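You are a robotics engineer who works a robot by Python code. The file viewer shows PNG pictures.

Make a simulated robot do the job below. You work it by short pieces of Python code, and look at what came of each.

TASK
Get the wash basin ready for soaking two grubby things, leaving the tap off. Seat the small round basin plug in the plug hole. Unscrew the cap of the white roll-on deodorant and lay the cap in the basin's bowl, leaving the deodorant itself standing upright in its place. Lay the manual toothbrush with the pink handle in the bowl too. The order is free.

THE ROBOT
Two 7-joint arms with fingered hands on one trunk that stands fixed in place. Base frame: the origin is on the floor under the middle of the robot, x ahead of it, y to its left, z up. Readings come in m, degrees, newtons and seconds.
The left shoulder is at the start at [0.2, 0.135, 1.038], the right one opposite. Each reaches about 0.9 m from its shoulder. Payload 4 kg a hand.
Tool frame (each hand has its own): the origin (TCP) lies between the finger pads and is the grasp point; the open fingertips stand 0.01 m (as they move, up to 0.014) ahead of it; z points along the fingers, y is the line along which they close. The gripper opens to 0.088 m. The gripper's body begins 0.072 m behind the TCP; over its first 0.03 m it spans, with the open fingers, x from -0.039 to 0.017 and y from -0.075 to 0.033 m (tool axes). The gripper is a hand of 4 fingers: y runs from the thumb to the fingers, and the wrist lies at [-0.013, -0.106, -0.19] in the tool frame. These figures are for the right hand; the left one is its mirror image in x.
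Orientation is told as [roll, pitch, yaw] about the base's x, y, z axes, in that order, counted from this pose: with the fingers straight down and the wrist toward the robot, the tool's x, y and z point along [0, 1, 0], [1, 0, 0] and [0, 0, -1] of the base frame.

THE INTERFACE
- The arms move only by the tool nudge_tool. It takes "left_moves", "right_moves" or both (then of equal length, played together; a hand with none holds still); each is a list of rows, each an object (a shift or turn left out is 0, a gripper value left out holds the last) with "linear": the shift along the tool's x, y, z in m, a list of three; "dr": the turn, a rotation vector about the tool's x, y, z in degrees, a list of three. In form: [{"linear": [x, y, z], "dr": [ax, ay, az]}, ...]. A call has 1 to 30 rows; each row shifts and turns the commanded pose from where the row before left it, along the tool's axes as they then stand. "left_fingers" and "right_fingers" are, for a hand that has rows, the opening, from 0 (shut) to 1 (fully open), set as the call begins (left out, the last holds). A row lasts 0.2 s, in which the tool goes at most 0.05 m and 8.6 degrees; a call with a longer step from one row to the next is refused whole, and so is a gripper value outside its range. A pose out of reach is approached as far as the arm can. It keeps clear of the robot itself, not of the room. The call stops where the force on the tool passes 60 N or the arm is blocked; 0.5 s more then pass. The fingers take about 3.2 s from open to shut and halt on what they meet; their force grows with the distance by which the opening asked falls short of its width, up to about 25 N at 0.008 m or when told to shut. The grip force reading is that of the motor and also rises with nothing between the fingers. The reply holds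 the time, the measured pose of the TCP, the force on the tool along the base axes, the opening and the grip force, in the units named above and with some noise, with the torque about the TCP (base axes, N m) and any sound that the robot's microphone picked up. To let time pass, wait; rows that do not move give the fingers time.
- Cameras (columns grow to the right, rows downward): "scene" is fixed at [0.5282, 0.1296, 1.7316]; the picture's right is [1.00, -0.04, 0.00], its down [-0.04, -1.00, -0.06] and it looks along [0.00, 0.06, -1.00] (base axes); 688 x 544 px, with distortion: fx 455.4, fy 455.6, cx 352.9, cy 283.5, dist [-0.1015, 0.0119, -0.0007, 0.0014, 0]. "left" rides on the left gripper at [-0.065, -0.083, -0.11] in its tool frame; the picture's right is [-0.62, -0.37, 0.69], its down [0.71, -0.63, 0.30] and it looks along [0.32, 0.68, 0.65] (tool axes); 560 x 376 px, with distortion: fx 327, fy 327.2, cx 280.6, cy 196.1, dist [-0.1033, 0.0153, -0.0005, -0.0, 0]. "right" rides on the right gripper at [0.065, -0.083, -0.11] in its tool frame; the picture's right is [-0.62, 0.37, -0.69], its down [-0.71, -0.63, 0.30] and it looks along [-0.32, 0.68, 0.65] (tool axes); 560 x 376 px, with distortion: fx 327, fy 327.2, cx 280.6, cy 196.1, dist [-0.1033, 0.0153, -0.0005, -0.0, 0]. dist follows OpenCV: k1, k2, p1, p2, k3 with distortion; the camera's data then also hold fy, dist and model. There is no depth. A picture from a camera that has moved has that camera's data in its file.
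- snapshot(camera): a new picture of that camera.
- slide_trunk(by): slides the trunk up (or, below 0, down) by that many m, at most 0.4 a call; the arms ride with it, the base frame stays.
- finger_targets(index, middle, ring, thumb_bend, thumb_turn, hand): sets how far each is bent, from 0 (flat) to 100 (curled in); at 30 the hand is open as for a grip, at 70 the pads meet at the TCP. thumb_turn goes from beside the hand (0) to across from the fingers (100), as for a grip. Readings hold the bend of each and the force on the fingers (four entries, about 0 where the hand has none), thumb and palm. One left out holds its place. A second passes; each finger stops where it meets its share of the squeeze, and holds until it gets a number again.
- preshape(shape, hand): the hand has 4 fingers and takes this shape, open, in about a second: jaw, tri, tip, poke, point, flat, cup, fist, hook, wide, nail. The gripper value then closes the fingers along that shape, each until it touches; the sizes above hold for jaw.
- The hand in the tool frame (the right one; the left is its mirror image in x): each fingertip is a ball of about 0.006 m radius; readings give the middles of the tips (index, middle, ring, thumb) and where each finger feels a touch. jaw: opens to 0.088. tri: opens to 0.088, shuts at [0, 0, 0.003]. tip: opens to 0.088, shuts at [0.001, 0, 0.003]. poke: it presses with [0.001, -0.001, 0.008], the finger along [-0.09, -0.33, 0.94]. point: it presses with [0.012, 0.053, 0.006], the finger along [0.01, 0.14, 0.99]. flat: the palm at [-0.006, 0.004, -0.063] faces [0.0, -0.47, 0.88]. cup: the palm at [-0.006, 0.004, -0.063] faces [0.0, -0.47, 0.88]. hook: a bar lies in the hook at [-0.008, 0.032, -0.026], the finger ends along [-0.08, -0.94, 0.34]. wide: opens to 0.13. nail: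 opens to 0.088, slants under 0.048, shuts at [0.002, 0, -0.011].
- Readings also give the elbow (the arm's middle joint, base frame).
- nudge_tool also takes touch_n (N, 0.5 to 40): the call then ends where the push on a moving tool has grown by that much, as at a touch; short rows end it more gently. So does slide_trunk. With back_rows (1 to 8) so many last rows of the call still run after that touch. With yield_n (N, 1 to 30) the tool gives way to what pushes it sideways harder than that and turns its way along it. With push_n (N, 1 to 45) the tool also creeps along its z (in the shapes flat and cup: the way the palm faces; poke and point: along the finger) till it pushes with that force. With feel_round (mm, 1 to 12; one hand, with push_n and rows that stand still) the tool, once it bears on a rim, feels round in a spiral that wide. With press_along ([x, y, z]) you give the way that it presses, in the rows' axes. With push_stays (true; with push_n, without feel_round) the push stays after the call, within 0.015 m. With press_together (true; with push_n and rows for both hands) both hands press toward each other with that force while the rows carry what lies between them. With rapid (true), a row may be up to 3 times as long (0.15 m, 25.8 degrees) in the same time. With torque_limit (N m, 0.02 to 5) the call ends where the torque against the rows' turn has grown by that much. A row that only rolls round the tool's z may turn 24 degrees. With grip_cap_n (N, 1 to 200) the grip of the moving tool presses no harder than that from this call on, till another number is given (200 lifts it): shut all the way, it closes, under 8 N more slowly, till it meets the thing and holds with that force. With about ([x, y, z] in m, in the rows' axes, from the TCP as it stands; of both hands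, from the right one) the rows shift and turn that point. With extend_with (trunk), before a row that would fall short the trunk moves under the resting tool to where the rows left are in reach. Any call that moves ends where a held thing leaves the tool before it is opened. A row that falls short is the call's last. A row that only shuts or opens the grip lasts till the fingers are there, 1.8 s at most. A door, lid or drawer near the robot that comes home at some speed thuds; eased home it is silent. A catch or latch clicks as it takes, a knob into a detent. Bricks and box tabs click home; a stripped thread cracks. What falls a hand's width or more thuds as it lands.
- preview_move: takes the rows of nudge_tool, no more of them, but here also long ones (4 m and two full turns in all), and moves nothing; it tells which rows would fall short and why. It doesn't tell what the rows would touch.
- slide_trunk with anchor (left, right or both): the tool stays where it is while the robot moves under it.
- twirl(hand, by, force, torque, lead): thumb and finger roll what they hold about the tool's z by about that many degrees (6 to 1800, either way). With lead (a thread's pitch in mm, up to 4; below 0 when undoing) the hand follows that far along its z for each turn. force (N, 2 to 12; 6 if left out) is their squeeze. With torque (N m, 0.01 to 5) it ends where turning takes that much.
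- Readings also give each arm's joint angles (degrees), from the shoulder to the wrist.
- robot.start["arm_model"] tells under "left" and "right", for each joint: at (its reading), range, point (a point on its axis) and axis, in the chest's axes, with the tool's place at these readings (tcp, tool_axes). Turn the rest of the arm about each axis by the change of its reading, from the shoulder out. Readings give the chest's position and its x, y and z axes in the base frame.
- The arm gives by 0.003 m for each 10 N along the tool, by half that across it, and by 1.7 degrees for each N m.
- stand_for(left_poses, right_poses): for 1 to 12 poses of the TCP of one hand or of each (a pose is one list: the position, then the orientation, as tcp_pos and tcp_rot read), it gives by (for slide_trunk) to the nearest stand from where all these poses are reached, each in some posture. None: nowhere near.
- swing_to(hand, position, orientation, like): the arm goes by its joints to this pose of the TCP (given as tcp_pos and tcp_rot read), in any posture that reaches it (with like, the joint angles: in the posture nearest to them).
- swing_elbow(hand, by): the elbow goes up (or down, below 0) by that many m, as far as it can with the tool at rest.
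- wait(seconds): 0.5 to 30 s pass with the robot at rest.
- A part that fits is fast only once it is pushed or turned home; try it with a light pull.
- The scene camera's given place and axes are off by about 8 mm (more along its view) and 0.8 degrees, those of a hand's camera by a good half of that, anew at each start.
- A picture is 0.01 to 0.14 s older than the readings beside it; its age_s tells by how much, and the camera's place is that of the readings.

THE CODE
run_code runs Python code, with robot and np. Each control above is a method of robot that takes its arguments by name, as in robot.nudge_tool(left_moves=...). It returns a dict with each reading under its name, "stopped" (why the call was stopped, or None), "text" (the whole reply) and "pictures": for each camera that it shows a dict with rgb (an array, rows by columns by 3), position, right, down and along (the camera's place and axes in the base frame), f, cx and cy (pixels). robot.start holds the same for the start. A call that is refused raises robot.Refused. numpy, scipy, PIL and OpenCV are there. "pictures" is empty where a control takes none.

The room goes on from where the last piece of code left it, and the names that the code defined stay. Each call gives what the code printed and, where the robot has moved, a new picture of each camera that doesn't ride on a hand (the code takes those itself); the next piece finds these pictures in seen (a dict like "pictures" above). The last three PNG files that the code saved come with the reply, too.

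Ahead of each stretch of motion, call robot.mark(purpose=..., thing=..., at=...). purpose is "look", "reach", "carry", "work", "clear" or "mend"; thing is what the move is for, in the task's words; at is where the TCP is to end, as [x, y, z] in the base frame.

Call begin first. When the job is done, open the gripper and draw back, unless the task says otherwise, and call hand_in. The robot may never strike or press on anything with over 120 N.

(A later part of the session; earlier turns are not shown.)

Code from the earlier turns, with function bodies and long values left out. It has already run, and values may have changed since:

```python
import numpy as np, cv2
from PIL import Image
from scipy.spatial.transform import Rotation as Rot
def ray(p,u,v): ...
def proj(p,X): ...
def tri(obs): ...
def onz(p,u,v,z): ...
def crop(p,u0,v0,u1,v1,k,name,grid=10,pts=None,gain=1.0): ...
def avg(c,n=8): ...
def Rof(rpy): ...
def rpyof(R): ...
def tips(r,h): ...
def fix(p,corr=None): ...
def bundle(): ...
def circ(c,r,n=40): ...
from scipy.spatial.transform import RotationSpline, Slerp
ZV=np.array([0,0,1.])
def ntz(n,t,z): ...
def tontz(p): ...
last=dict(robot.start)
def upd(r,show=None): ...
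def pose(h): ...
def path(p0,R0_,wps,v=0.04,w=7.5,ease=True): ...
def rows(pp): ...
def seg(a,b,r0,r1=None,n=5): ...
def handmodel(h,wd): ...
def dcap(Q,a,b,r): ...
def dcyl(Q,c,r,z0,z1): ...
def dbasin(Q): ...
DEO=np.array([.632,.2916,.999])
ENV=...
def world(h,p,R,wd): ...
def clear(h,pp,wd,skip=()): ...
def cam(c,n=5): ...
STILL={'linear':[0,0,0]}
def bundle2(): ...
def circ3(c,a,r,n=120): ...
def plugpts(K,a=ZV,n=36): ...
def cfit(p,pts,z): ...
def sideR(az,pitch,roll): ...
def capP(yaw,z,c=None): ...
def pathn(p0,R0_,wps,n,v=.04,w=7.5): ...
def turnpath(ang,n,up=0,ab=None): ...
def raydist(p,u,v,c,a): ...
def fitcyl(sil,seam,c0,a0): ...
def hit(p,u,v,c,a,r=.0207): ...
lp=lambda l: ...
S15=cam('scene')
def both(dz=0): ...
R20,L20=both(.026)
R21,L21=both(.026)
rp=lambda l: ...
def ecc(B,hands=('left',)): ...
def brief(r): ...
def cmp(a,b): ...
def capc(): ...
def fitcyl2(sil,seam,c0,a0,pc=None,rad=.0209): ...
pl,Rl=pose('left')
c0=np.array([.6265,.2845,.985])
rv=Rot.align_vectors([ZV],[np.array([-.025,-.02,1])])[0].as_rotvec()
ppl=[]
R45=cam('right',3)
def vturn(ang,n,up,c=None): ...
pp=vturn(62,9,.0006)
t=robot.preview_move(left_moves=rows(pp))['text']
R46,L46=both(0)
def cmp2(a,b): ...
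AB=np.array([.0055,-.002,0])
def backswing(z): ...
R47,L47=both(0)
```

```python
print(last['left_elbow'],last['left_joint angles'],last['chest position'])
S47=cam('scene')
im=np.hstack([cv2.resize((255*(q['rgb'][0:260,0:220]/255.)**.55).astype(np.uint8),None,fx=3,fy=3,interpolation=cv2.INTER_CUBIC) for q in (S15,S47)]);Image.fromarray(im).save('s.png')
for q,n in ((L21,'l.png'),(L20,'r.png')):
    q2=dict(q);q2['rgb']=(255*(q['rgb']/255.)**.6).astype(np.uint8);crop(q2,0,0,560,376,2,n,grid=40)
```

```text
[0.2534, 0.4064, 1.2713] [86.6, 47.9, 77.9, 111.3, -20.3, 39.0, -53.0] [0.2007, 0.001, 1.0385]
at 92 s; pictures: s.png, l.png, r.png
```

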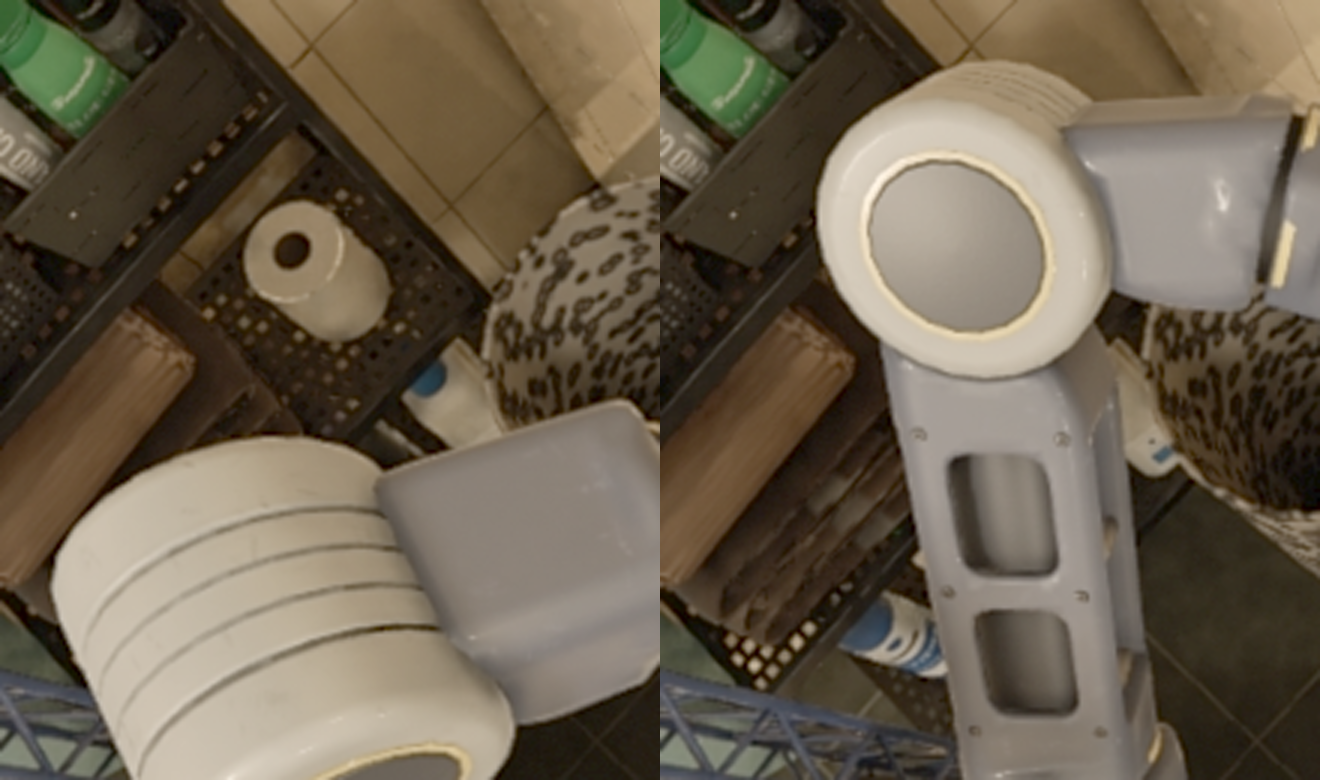

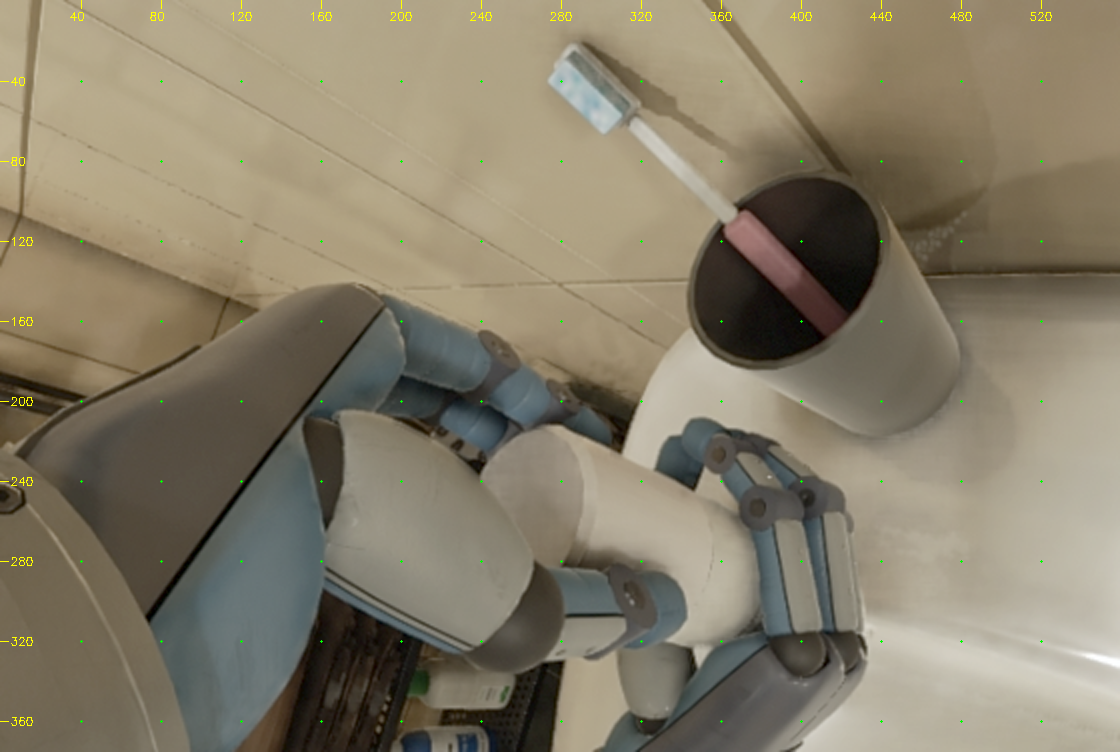

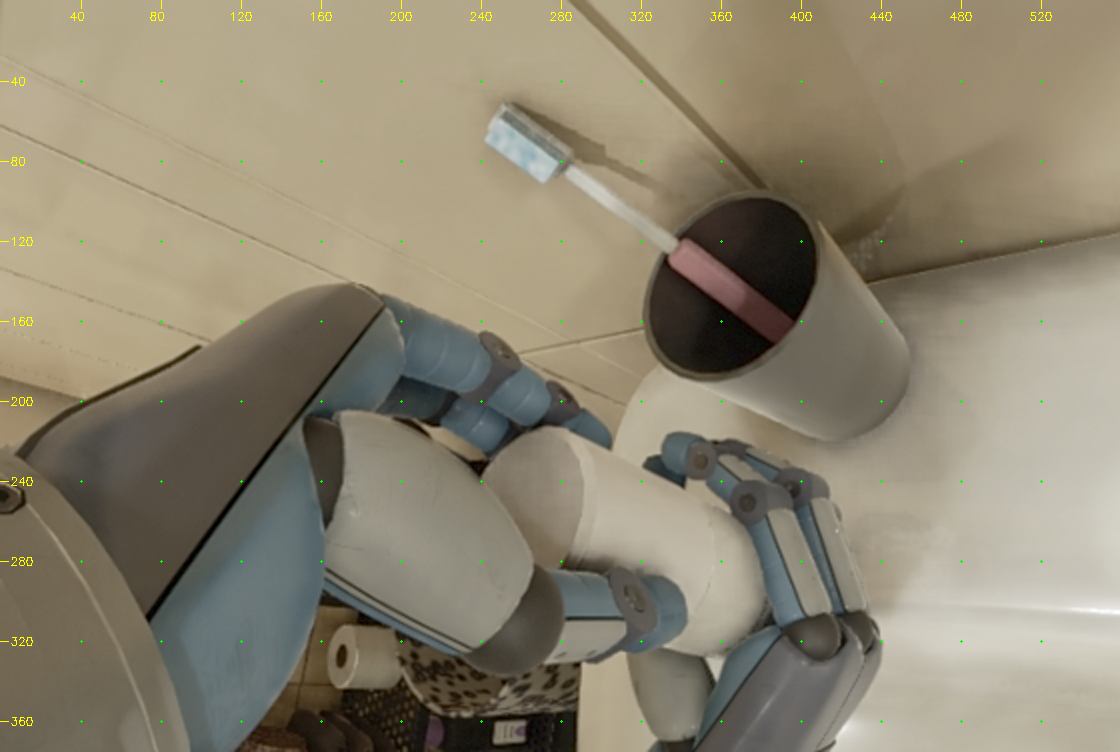

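```python
q=tri([(fix(S15),97,83),(fix(L20),171,328)]);print('roll',q,tontz(q[0]))
assert tontz(q[0])[1]>.4
r=brief(robot.nudge_tool(left_moves=[{'linear':[0,.002,0]}]+[STILL]*6,left_fingers=0,grip_cap_n=13));c=capc();print(c)
pl,Rl=pose('left');cw=pl+Rl@np.array([c[0]-.001,c[1],0]);print(cw)
pp=vturn(156,20,.0017,cw)
t=robot.preview_move(left_moves=rows(pp))['text'];assert t.startswith('every'),t
assert last['left_finger forces'][4]>7
r=brief(robot.nudge_tool(left_moves=rows(pp)));print(capc(),last['left_elbow'])
R48,L48=both(0);cmp2(R47,R48)
```

```text
roll (array([-0.2109,  0.8139,  0.5283]), [0.0021, 0.0021]) [0.4264 0.7246 0.5283]
stopped None 93.5
left_tcp_pos: [0.6251, 0.2849, 0.9799]
left_tcp_rot: [-0.1, -0.2, -45.1]
left_contact_force: [1.0, 0.6, 0.4]
left_ft_torque: [0.04, -0.01, -0.02]
left_grip_force: 13.1
left_bend: [57.0, 55.0, 62.0, 52.0, 100.0]
left_finger forces: [6.9, 5.4, 0.4, 0.0, 12.3, 0.0]
left_fingertips: [[-0.0049, 0.0192, 0.0034], [0.0095, 0.022, 0.0039], [0.0236, 0.0152, -0.0001], [0.0003, -0.0296, 0.0029]]
left_touch: [[-0.0048, 0.0157, 0.0032], [0.0091, 0.0186, 0.0034], [0.0199, 0.0111, -0.0002], [0.0006, -0.0251, 0.0029]]
right_tcp_pos: [0.6265, 0.2879, 0.9306]
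right_tcp_rot: [90.1, -3.0, -20.7]
right_contact_force: [-2.1, -0.5, 0.3]
right_ft_torque: [0.0, -0.05, 0.01]
right_grip_force: 12.9
right_bend: [55.0, 56.0, 57.0, 53.0, 100.0]
right_finger forces: [6.3, 3.3, 2.3, 0.0, 13.0, 0.0]
right_fingertips: [[0.0049, 0.0215, 0.005], [-0.0089, 0.0211, 0.0037], [-0.0233, 0.0199, 0.0003], [0.0002, -0.0281, 0.0026]]
right_touch: [[0.0051, 0.0175, 0.0043], [-0.0081, 0.0172, 0.0032], [-0.0231, 0.0156, 0.0002], [-0.0004, -0.0238, 0.0033]]
[ 0.0068 -0.0042  0.0262]
[0.62624375 0.29196903 0.97987522]
stopped None 98.2
left_tcp_pos: [0.6291, 0.2975, 0.9828]
left_tcp_rot: [0.0, -0.3, 110.6]
left_contact_force: [-0.6, -2.4, -0.2]
left_ft_torque: [0.01, 0.01, 0.01]
left_grip_force: 13.3
left_bend: [58.0, 55.0, 62.0, 55.0, 100.0]
left_finger forces: [7.3, 5.0, 0.1, 0.0, 13.3, 0.0]
left_fingertips: [[-0.0049, 0.0192, 0.0034], [0.008, 0.0223, 0.0027], [0.0236, 0.0152, -0.0001], [0.0006, -0.0288, 0.0021]]
left_touch: [[-0.0049, 0.0164, 0.0032], [0.0094, 0.0176, 0.0033], -, [-0.0011, -0.0256, 0.0031]]
right_tcp_pos: [0.6267, 0.2882, 0.9309]
right_tcp_rot: [89.9, -2.9, -20.8]
right_contact_force: [0.5, 1.0, 0.7]
right_ft_torque: [-0.08, 0.01, 0.04]
right_grip_force: 13.2
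right_bend: [55.0, 56.0, 57.0, 55.0, 100.0]
right_finger forces: [6.5, 4.3, 3.0, 0.1, 13.7, 0.1]
right_fingertips: [[0.0049, 0.0215, 0.005], [-0.0089, 0.0211, 0.0037], [-0.0233, 0.0199, 0.0003], [-0.0005, -0.0273, 0.0018]]
right_touch: [[0.0055, 0.0187, 0.0034], [-0.0089, 0.0168, 0.0034], [-0.0234, 0.0165, -0.0001], [0.0002, -0.0238, 0.0026]]
[ 0.0071 -0.0037  0.0258] [0.3989, 0.0818, 1.3339]
at 98 s; pictures: scene, r.png, l.png, s.png
```

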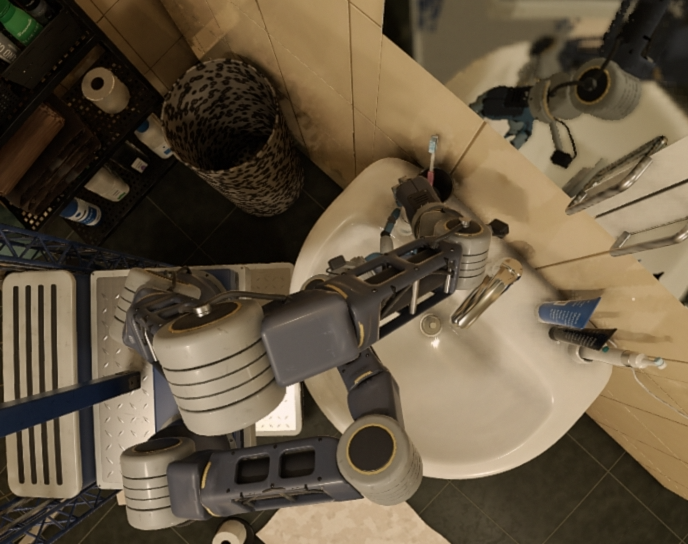

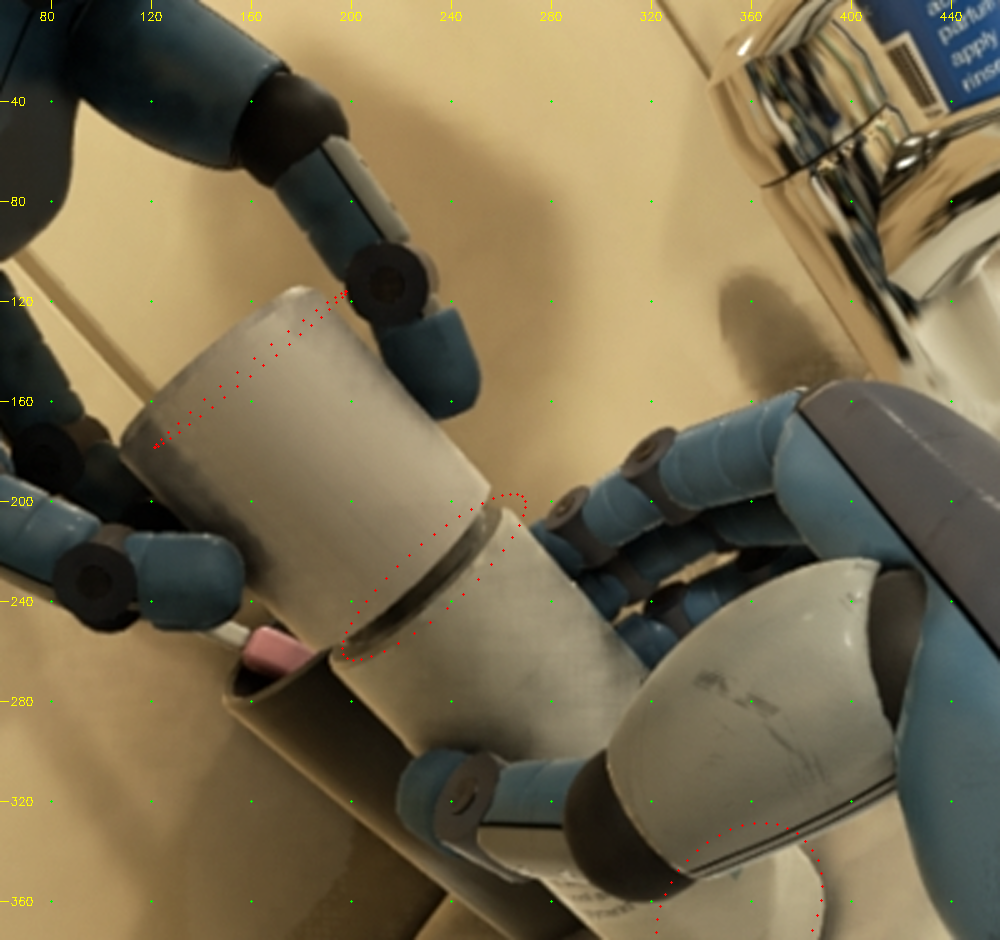

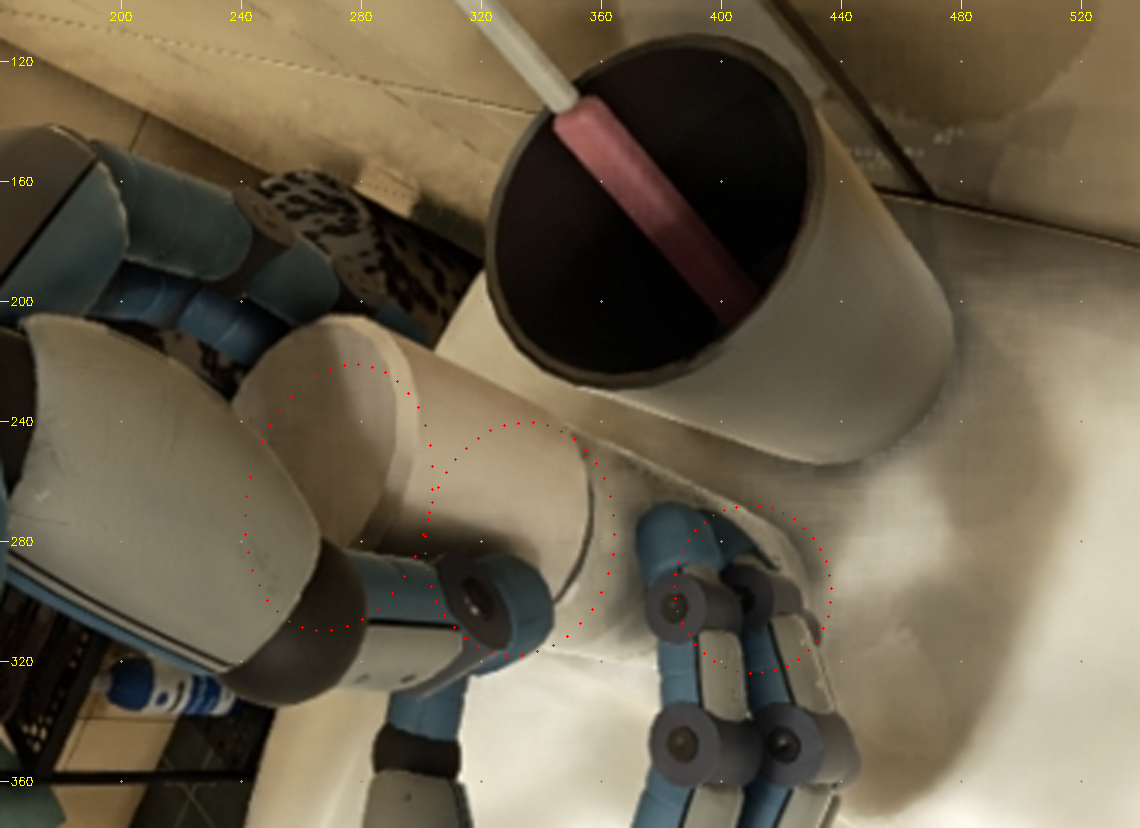

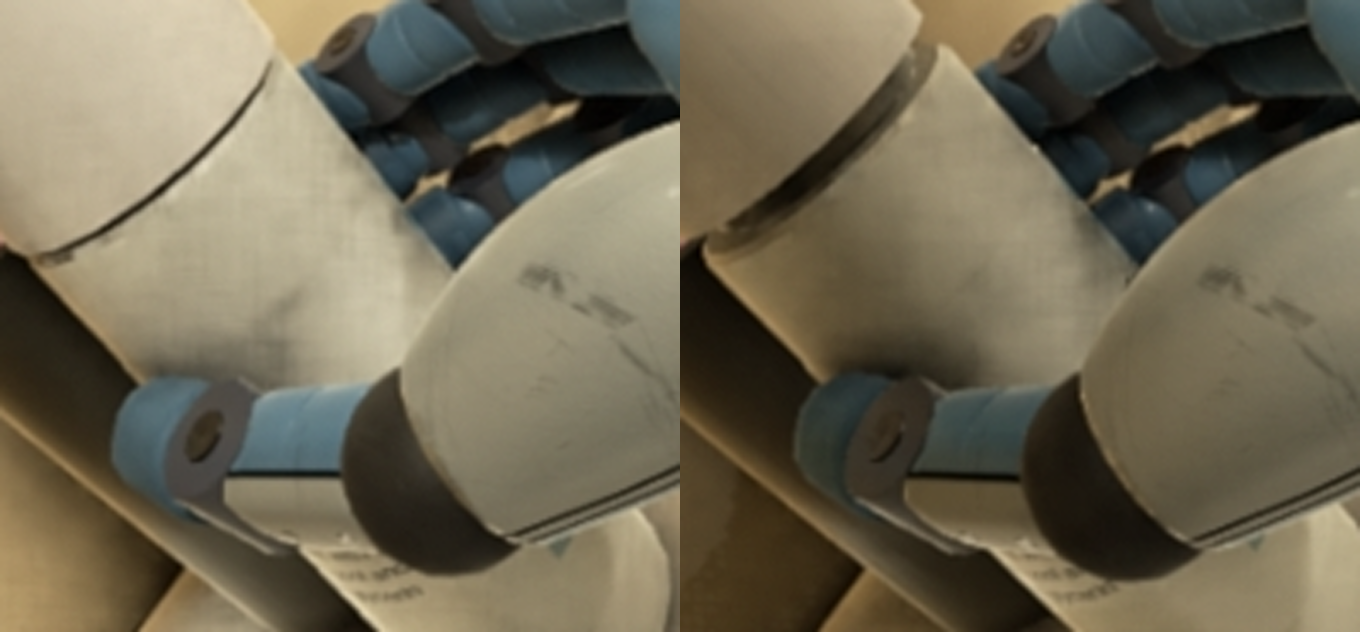

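```python
import inspect
S50=cam('scene');L50=cam('left');R50=cam('right')
crop(fix(S50),250,100,600,480,3,'s.png',grid=20)
crop(fix(L50),0,0,560,376,2,'l.png',grid=40)
crop(fix(R50),0,0,560,376,2,'r.png',grid=40)
print(ENV.keys())
```

```text
dict_keys(['wall', 'deo', 'cup', 'tap', 'handles', 'brush', 'basin'])
at 98 s; pictures: s.png, l.png, r.png
```

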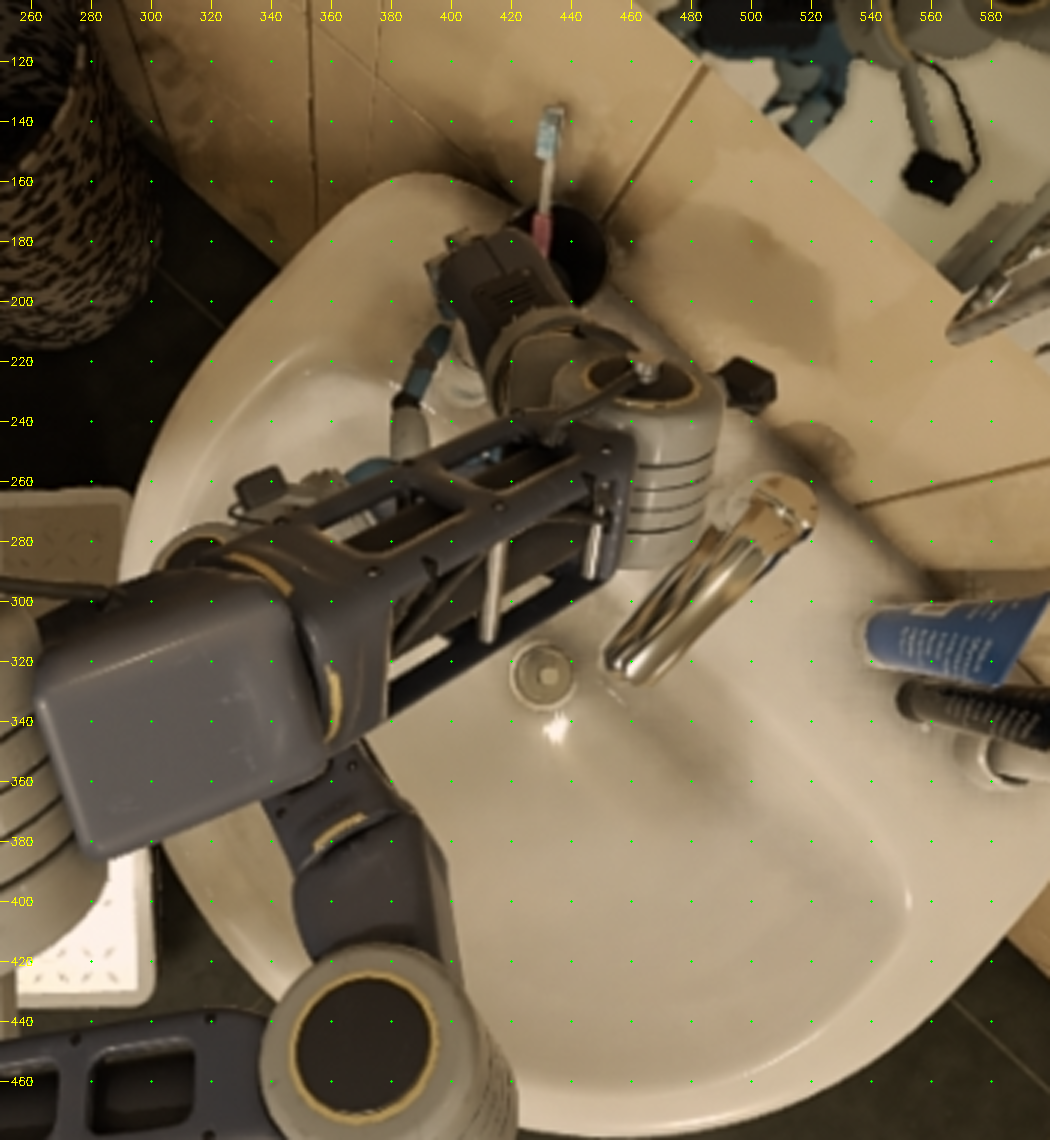

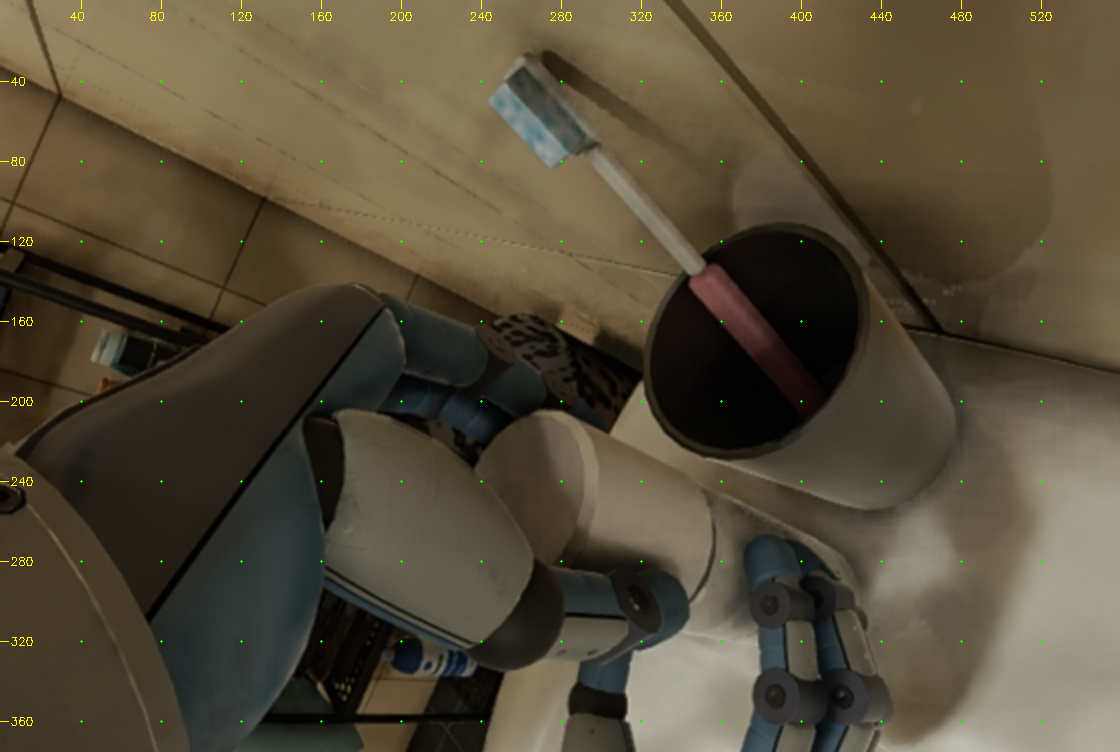

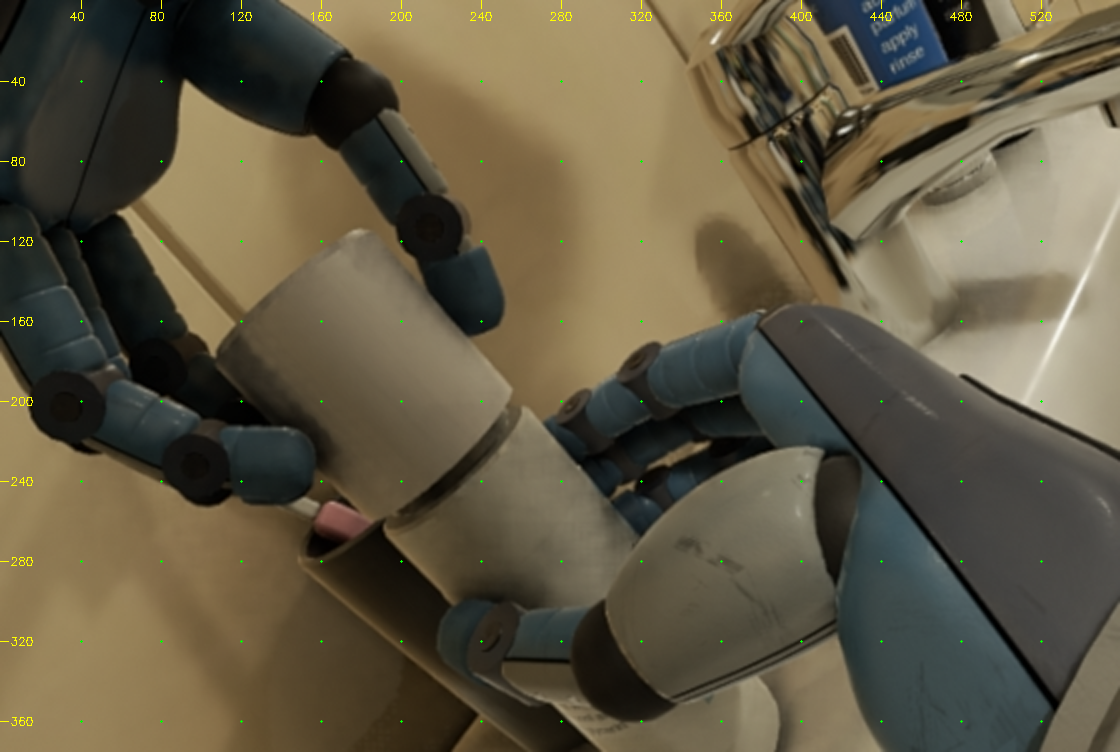

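```python
p,R=pose('left')
pp=[(p,R)]+[(p+np.array([-.0003,-.0012,0])*min(1,(i+1)/2)+ZV*z,R) for i,z in enumerate([.001,.003,.006,.009])]
robot.mark(purpose='work',thing='cap of the roll-on deodorant',at=pp[-1][0].round(4).tolist())
r=brief(robot.nudge_tool(left_moves=rows(pp),touch_n=3))
R51=cam('right');crop(fix(R51),0,60,400,376,2.5,'r.png',grid=40)
```

```text
stopped None 99.5
left_tcp_pos: [0.6297, 0.2965, 0.9914]
left_tcp_rot: [0.0, -0.3, 110.6]
left_contact_force: [-2.0, -0.8, -0.9]
left_ft_torque: [0.03, -0.01, 0.0]
left_grip_force: 13.1
left_bend: [58.0, 55.0, 62.0, 55.0, 100.0]
left_finger forces: [7.7, 5.1, 0.1, 0.0, 13.1, 0.0]
left_fingertips: [[-0.0049, 0.0192, 0.0034], [0.008, 0.0223, 0.0027], [0.0236, 0.0152, -0.0001], [0.0006, -0.0288, 0.0021]]
left_touch: [[-0.0053, 0.0163, 0.0035], [0.0092, 0.0181, 0.0029], -, [-0.0017, -0.0246, 0.0027]]
right_tcp_pos: [0.6267, 0.2881, 0.9308]
right_tcp_rot: [89.9, -2.9, -20.8]
right_contact_force: [0.5, 0.2, 1.4]
right_ft_torque: [-0.03, 0.04, 0.0]
right_grip_force: 13.1
right_bend: [55.0, 56.0, 57.0, 55.0, 100.0]
right_finger forces: [6.7, 4.3, 2.3, 0.0, 13.5, 0.1]
right_fingertips: [[0.0049, 0.0215, 0.005], [-0.0089, 0.0211, 0.0037], [-0.0233, 0.0199, 0.0003], [-0.0005, -0.0273, 0.0018]]
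right_touch: [[0.0044, 0.0172, 0.0035], [-0.0093, 0.017, 0.0028], [-0.0232, 0.0159, -0.0001], [-0.0003, -0.024, 0.0038]]
at 100 s; pictures: scene, r.png
```

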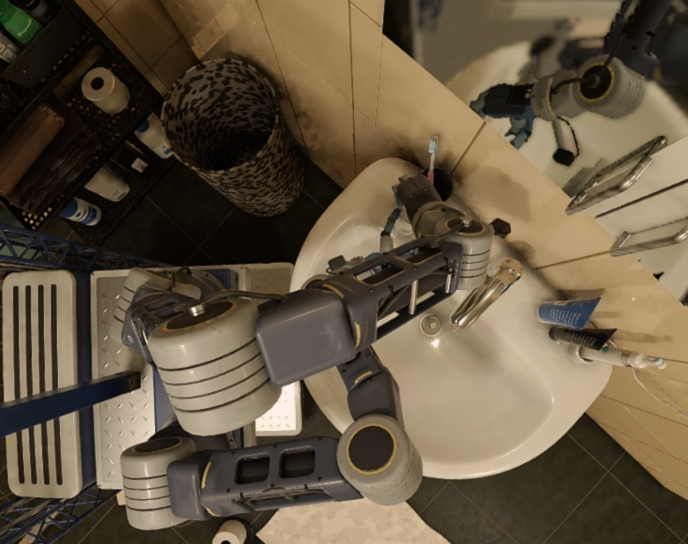

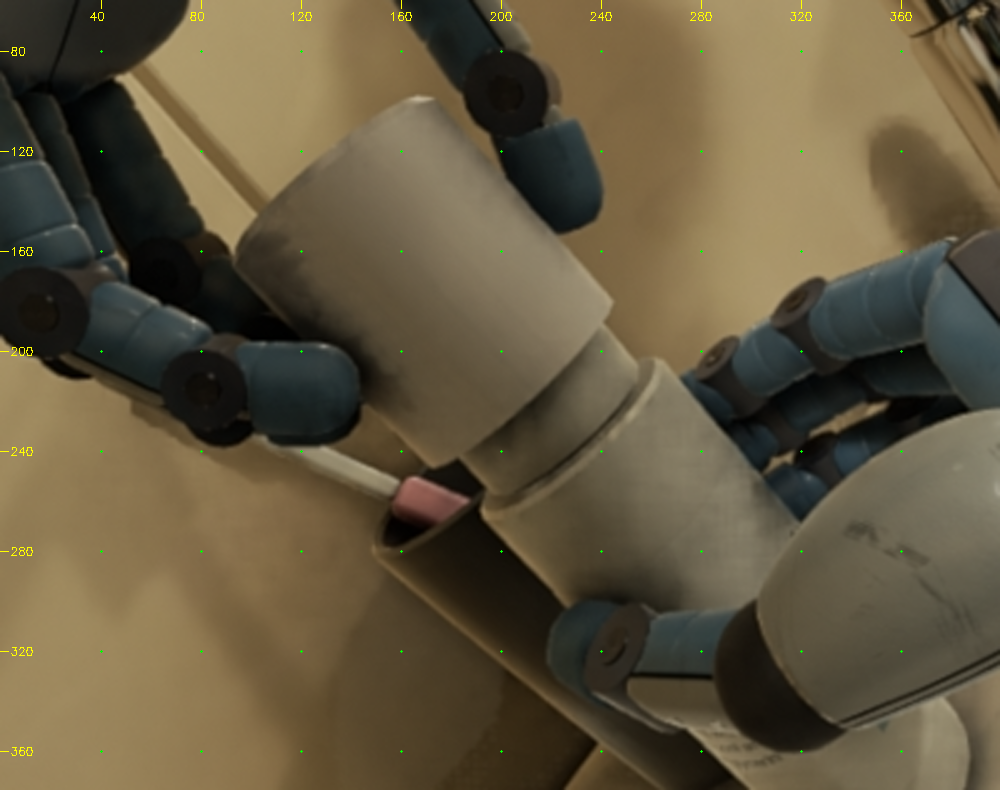

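```python
p,R=pose('left')
pp=[(p,R)]+[(p+np.array([-.0008,-.0003,0])*min(1,(i+1)/2)+ZV*z,R) for i,z in enumerate([.003,.008,.015,.023,.031,.038,.042])]
print(clear('left',pp,.034,skip=('deo',)))
pv=robot.preview_move(left_moves=rows(pp));print(pv['text'])
```

```text
{'wall': (0.055, 'cam', 7), 'cup': (0.032, 'fing', 0), 'tap': (0.097, 'cam', 0), 'handles': (0.044, 'cam', 7), 'brush': (0.051, 'fing', 0), 'basin': (0.132, 'fing', 0)}
every row is in reach
left fingertips at the last pose, as now bent (base frame): [[0.627, 0.316, 1.03], [0.613, 0.313, 1.03], [0.603, 0.302, 1.033], [0.64, 0.269, 1.031]]
at 100 s; pictures: scene
```

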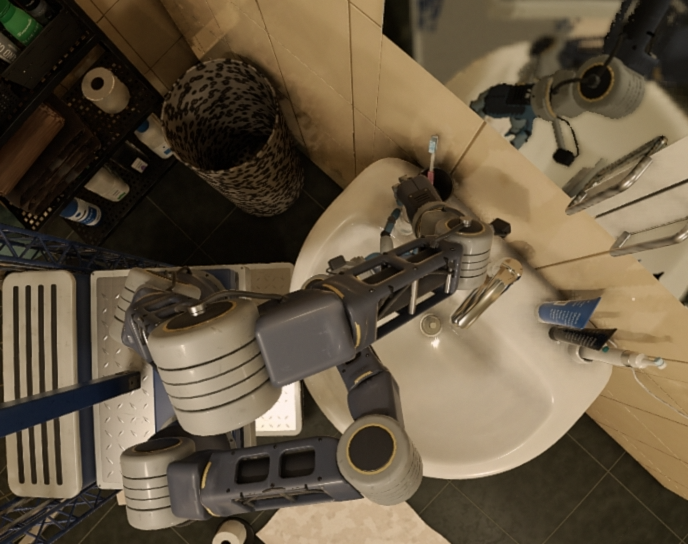

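```python
robot.mark(purpose='carry',thing='cap of the roll-on deodorant',at=pp[-1][0].round(4).tolist())
r=brief(robot.nudge_tool(left_moves=rows(pp),touch_n=4))
R52=cam('right');L52=cam('left');S52=cam('scene')
crop(fix(R52),0,0,560,376,2,'r.png',grid=40);crop(fix(L52),0,0,560,376,2,'l.png',grid=40)
```

```text
stopped None 101.8
left_tcp_pos: [0.6294, 0.2959, 1.0337]
left_tcp_rot: [0.0, -0.3, 110.6]
left_contact_force: [-0.4, -0.3, -0.5]
left_ft_torque: [-0.01, 0.03, -0.03]
left_grip_force: 12.7
left_bend: [58.0, 55.0, 62.0, 55.0, 100.0]
left_finger forces: [7.9, 5.1, 0.1, 0.0, 12.8, 0.1]
left_fingertips: [[-0.0049, 0.0192, 0.0034], [0.008, 0.0223, 0.0027], [0.0236, 0.0152, -0.0001], [0.0006, -0.0288, 0.0021]]
left_touch: [[-0.0045, 0.0162, 0.0024], [0.0092, 0.0189, 0.0029], -, [-0.0006, -0.0251, 0.0026]]
right_tcp_pos: [0.6267, 0.2878, 0.9307]
right_tcp_rot: [90.1, -2.9, -20.7]
right_contact_force: [0.6, -0.3, 0.0]
right_ft_torque: [-0.04, -0.02, 0.04]
right_grip_force: 13.4
right_bend: [55.0, 56.0, 57.0, 55.0, 100.0]
right_finger forces: [6.7, 4.2, 2.7, 0.0, 13.2, 0.1]
right_fingertips: [[0.0049, 0.0215, 0.005], [-0.009, 0.0212, 0.0027], [-0.0245, 0.0214, 0.0012], [-0.0011, -0.0281, 0.003]]
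right_touch: [[0.0054, 0.0174, 0.0032], [-0.0086, 0.0169, 0.0024], [-0.023, 0.0165, 0.0016], [-0.0003, -0.024, 0.0024]]
at 102 s; pictures: scene, r.png, l.png
```

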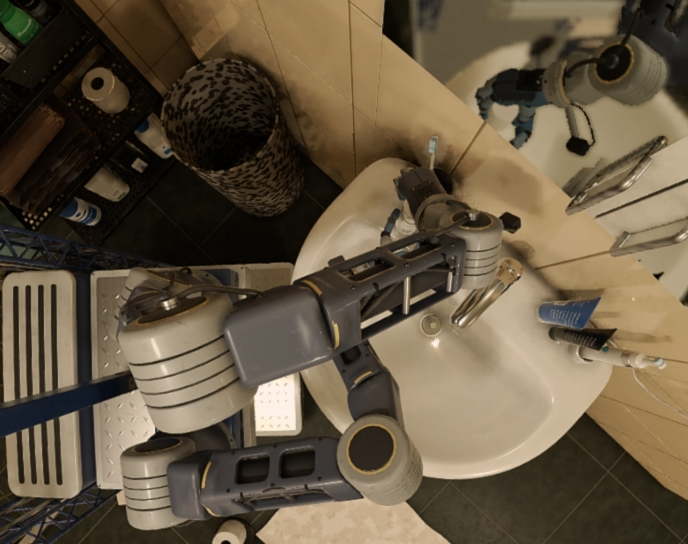

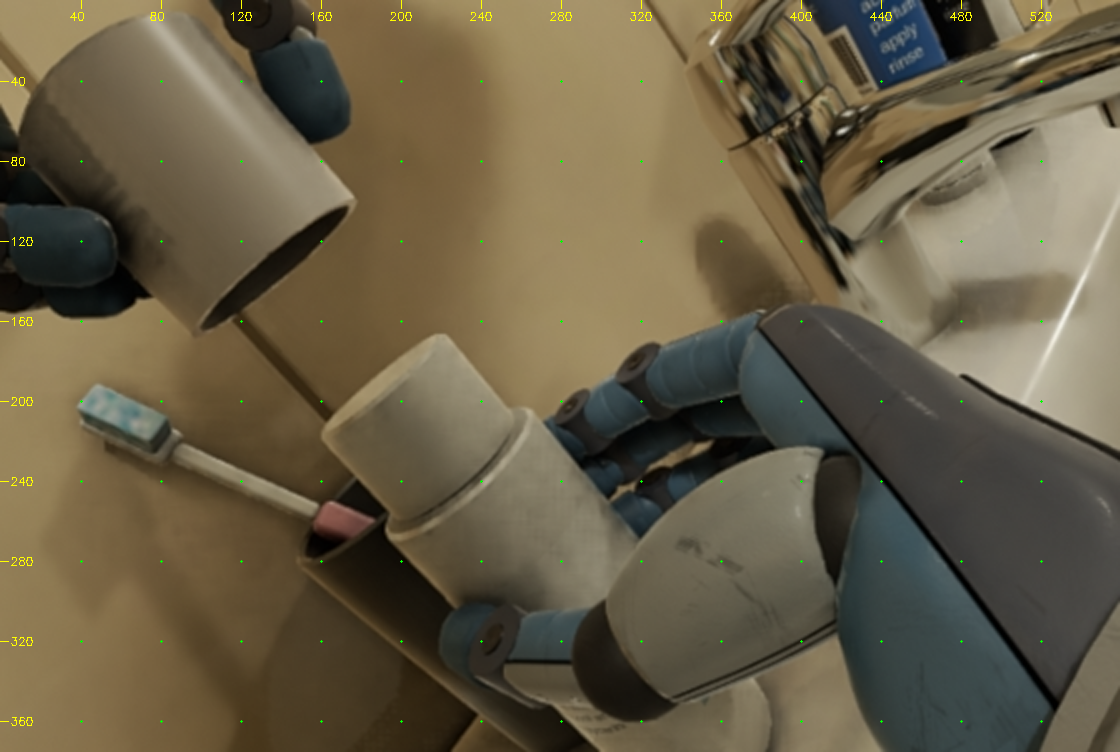

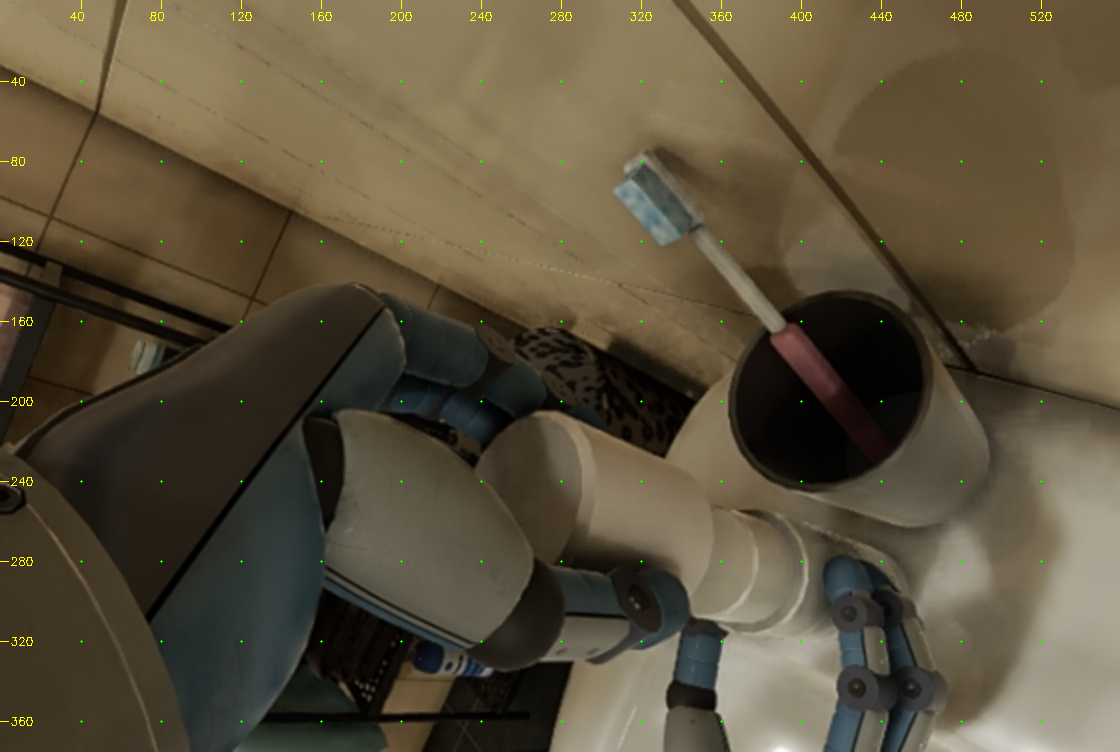

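```python
crop(fix(R52),20,170,210,300,6,'r.png',grid=10,gain=1.3)
crop(fix(L50),230,10,430,220,5,'l.png',grid=10,gain=1.5)
crop(fix(S52),405,125,465,205,12,'s.png',grid=10)
```

```text
at 102 s; pictures: r.png, l.png, s.png
```

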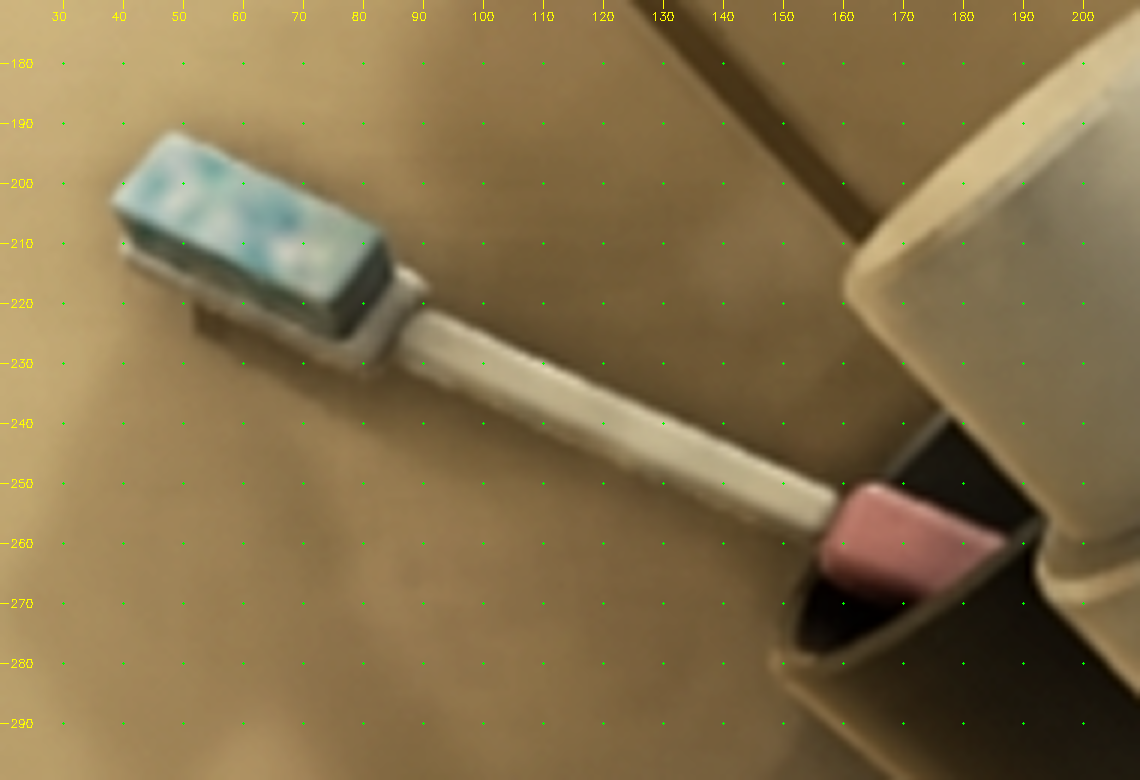

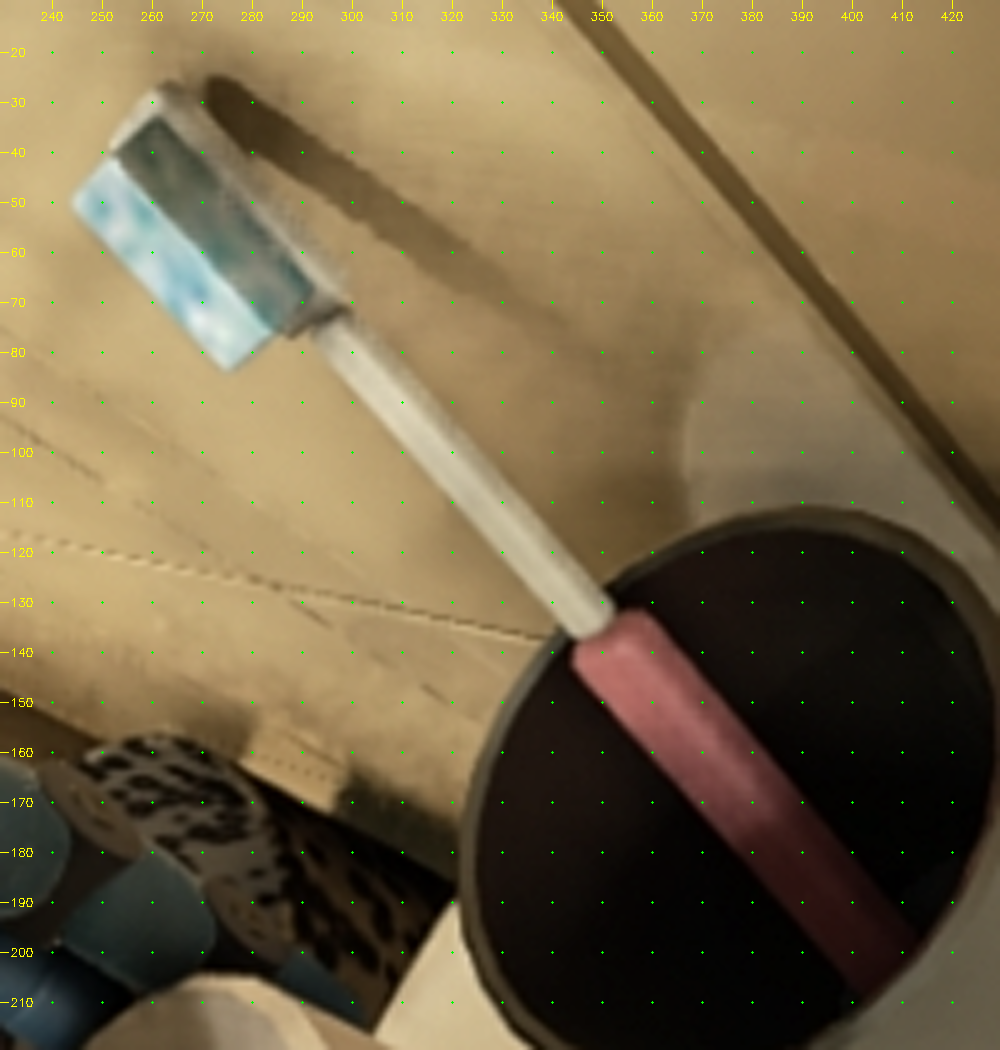

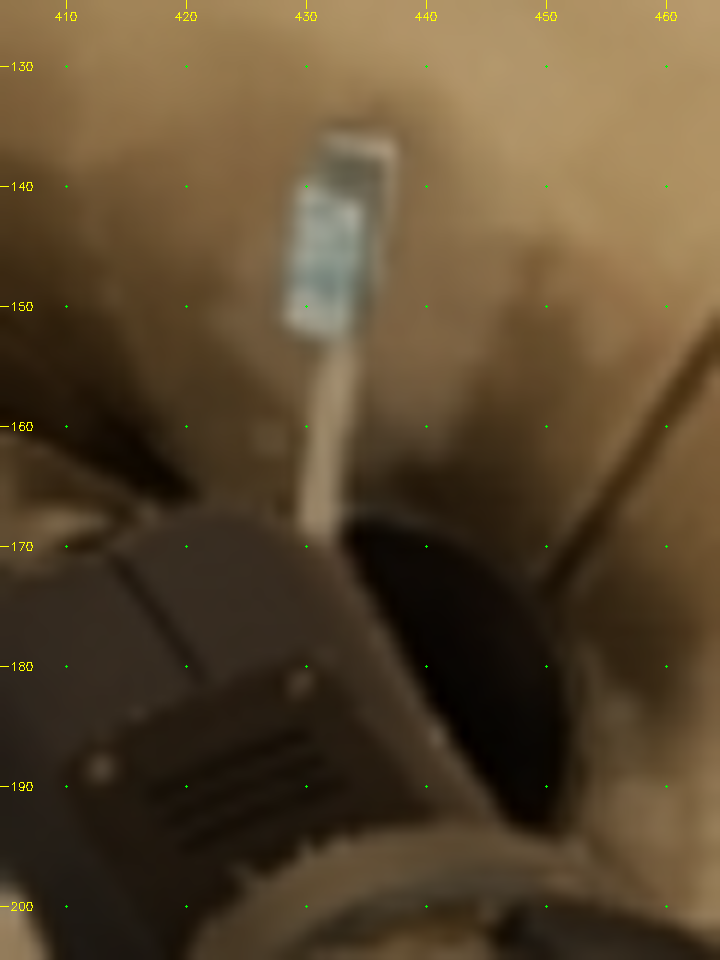

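```python
fR,fL,fS=fix(R52),fix(L50),fix(S52)
B={}
for k,obs in {
 'br_top_left':[(fR,38.2,202.8),(fL,243.8,50.2),(fS,429.5,139.6)],
 'br_top_right':[(fR,48.3,191.3),(fL,252.2,40.7),(fS,435,141.5)],
 'br_bot_left':[(fR,74,220.7),(fL,275,84),(fS,428,151.5)],
 'br_bot_right':[(fR,83.5,208.8),(fL,284.5,75.7),(fS,433.3,153)],
 'neck_top':[(fR,87.5,225),(fL,295.7,74.3)],
 'neck_bot':[(fR,158.3,256.3),(fL,349.3,133.7)],
 'headcorner':[(fL,264,26),(fS,437.5,136.3)],
}.items():
    B[k],e=tri(obs);print(k,B[k],tontz(B[k]).round(4),e)
ax=B['neck_top']-B['neck_bot'];print(np.linalg.norm(ax),ax/np.linalg.norm(ax))
ax2=(B['br_top_left']+B['br_top_right']-B['br_bot_left']-B['br_bot_right'])/2;print(np.linalg.norm(ax2),ax2/np.linalg.norm(ax2))
wd=(B['br_top_right']+B['br_bot_right']-B['br_top_left']-B['br_bot_left'])/2;print(np.linalg.norm(wd),wd/np.linalg.norm(wd))
# shadow tip on the wall
print('shadow',[tontz(x) for x in [tri([(fR,52,222),(fL,271,25)])[0]]],tri([(fR,52,222),(fL,271,25)]))
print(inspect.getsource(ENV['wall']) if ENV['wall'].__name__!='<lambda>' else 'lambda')
crop(fix(L52),290,60,500,270,5,'l.png',grid=10,gain=1.6,pts=np.array(list(B.values())))
```

```text
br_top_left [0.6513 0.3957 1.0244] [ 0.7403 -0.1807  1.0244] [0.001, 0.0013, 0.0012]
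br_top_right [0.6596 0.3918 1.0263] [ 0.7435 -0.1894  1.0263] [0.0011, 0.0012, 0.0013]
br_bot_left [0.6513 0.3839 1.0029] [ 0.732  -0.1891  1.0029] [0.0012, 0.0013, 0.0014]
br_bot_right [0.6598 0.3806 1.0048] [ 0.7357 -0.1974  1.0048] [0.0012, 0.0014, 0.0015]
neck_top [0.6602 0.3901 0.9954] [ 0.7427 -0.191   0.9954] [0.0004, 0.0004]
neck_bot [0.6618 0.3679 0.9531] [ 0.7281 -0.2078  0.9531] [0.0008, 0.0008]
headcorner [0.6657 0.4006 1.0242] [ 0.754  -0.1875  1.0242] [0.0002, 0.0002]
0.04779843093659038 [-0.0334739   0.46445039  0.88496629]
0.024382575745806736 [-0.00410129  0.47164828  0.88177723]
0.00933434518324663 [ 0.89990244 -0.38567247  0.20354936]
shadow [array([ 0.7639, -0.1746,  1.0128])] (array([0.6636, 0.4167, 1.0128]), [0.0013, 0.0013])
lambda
at 102 s; pictures: l.png
```

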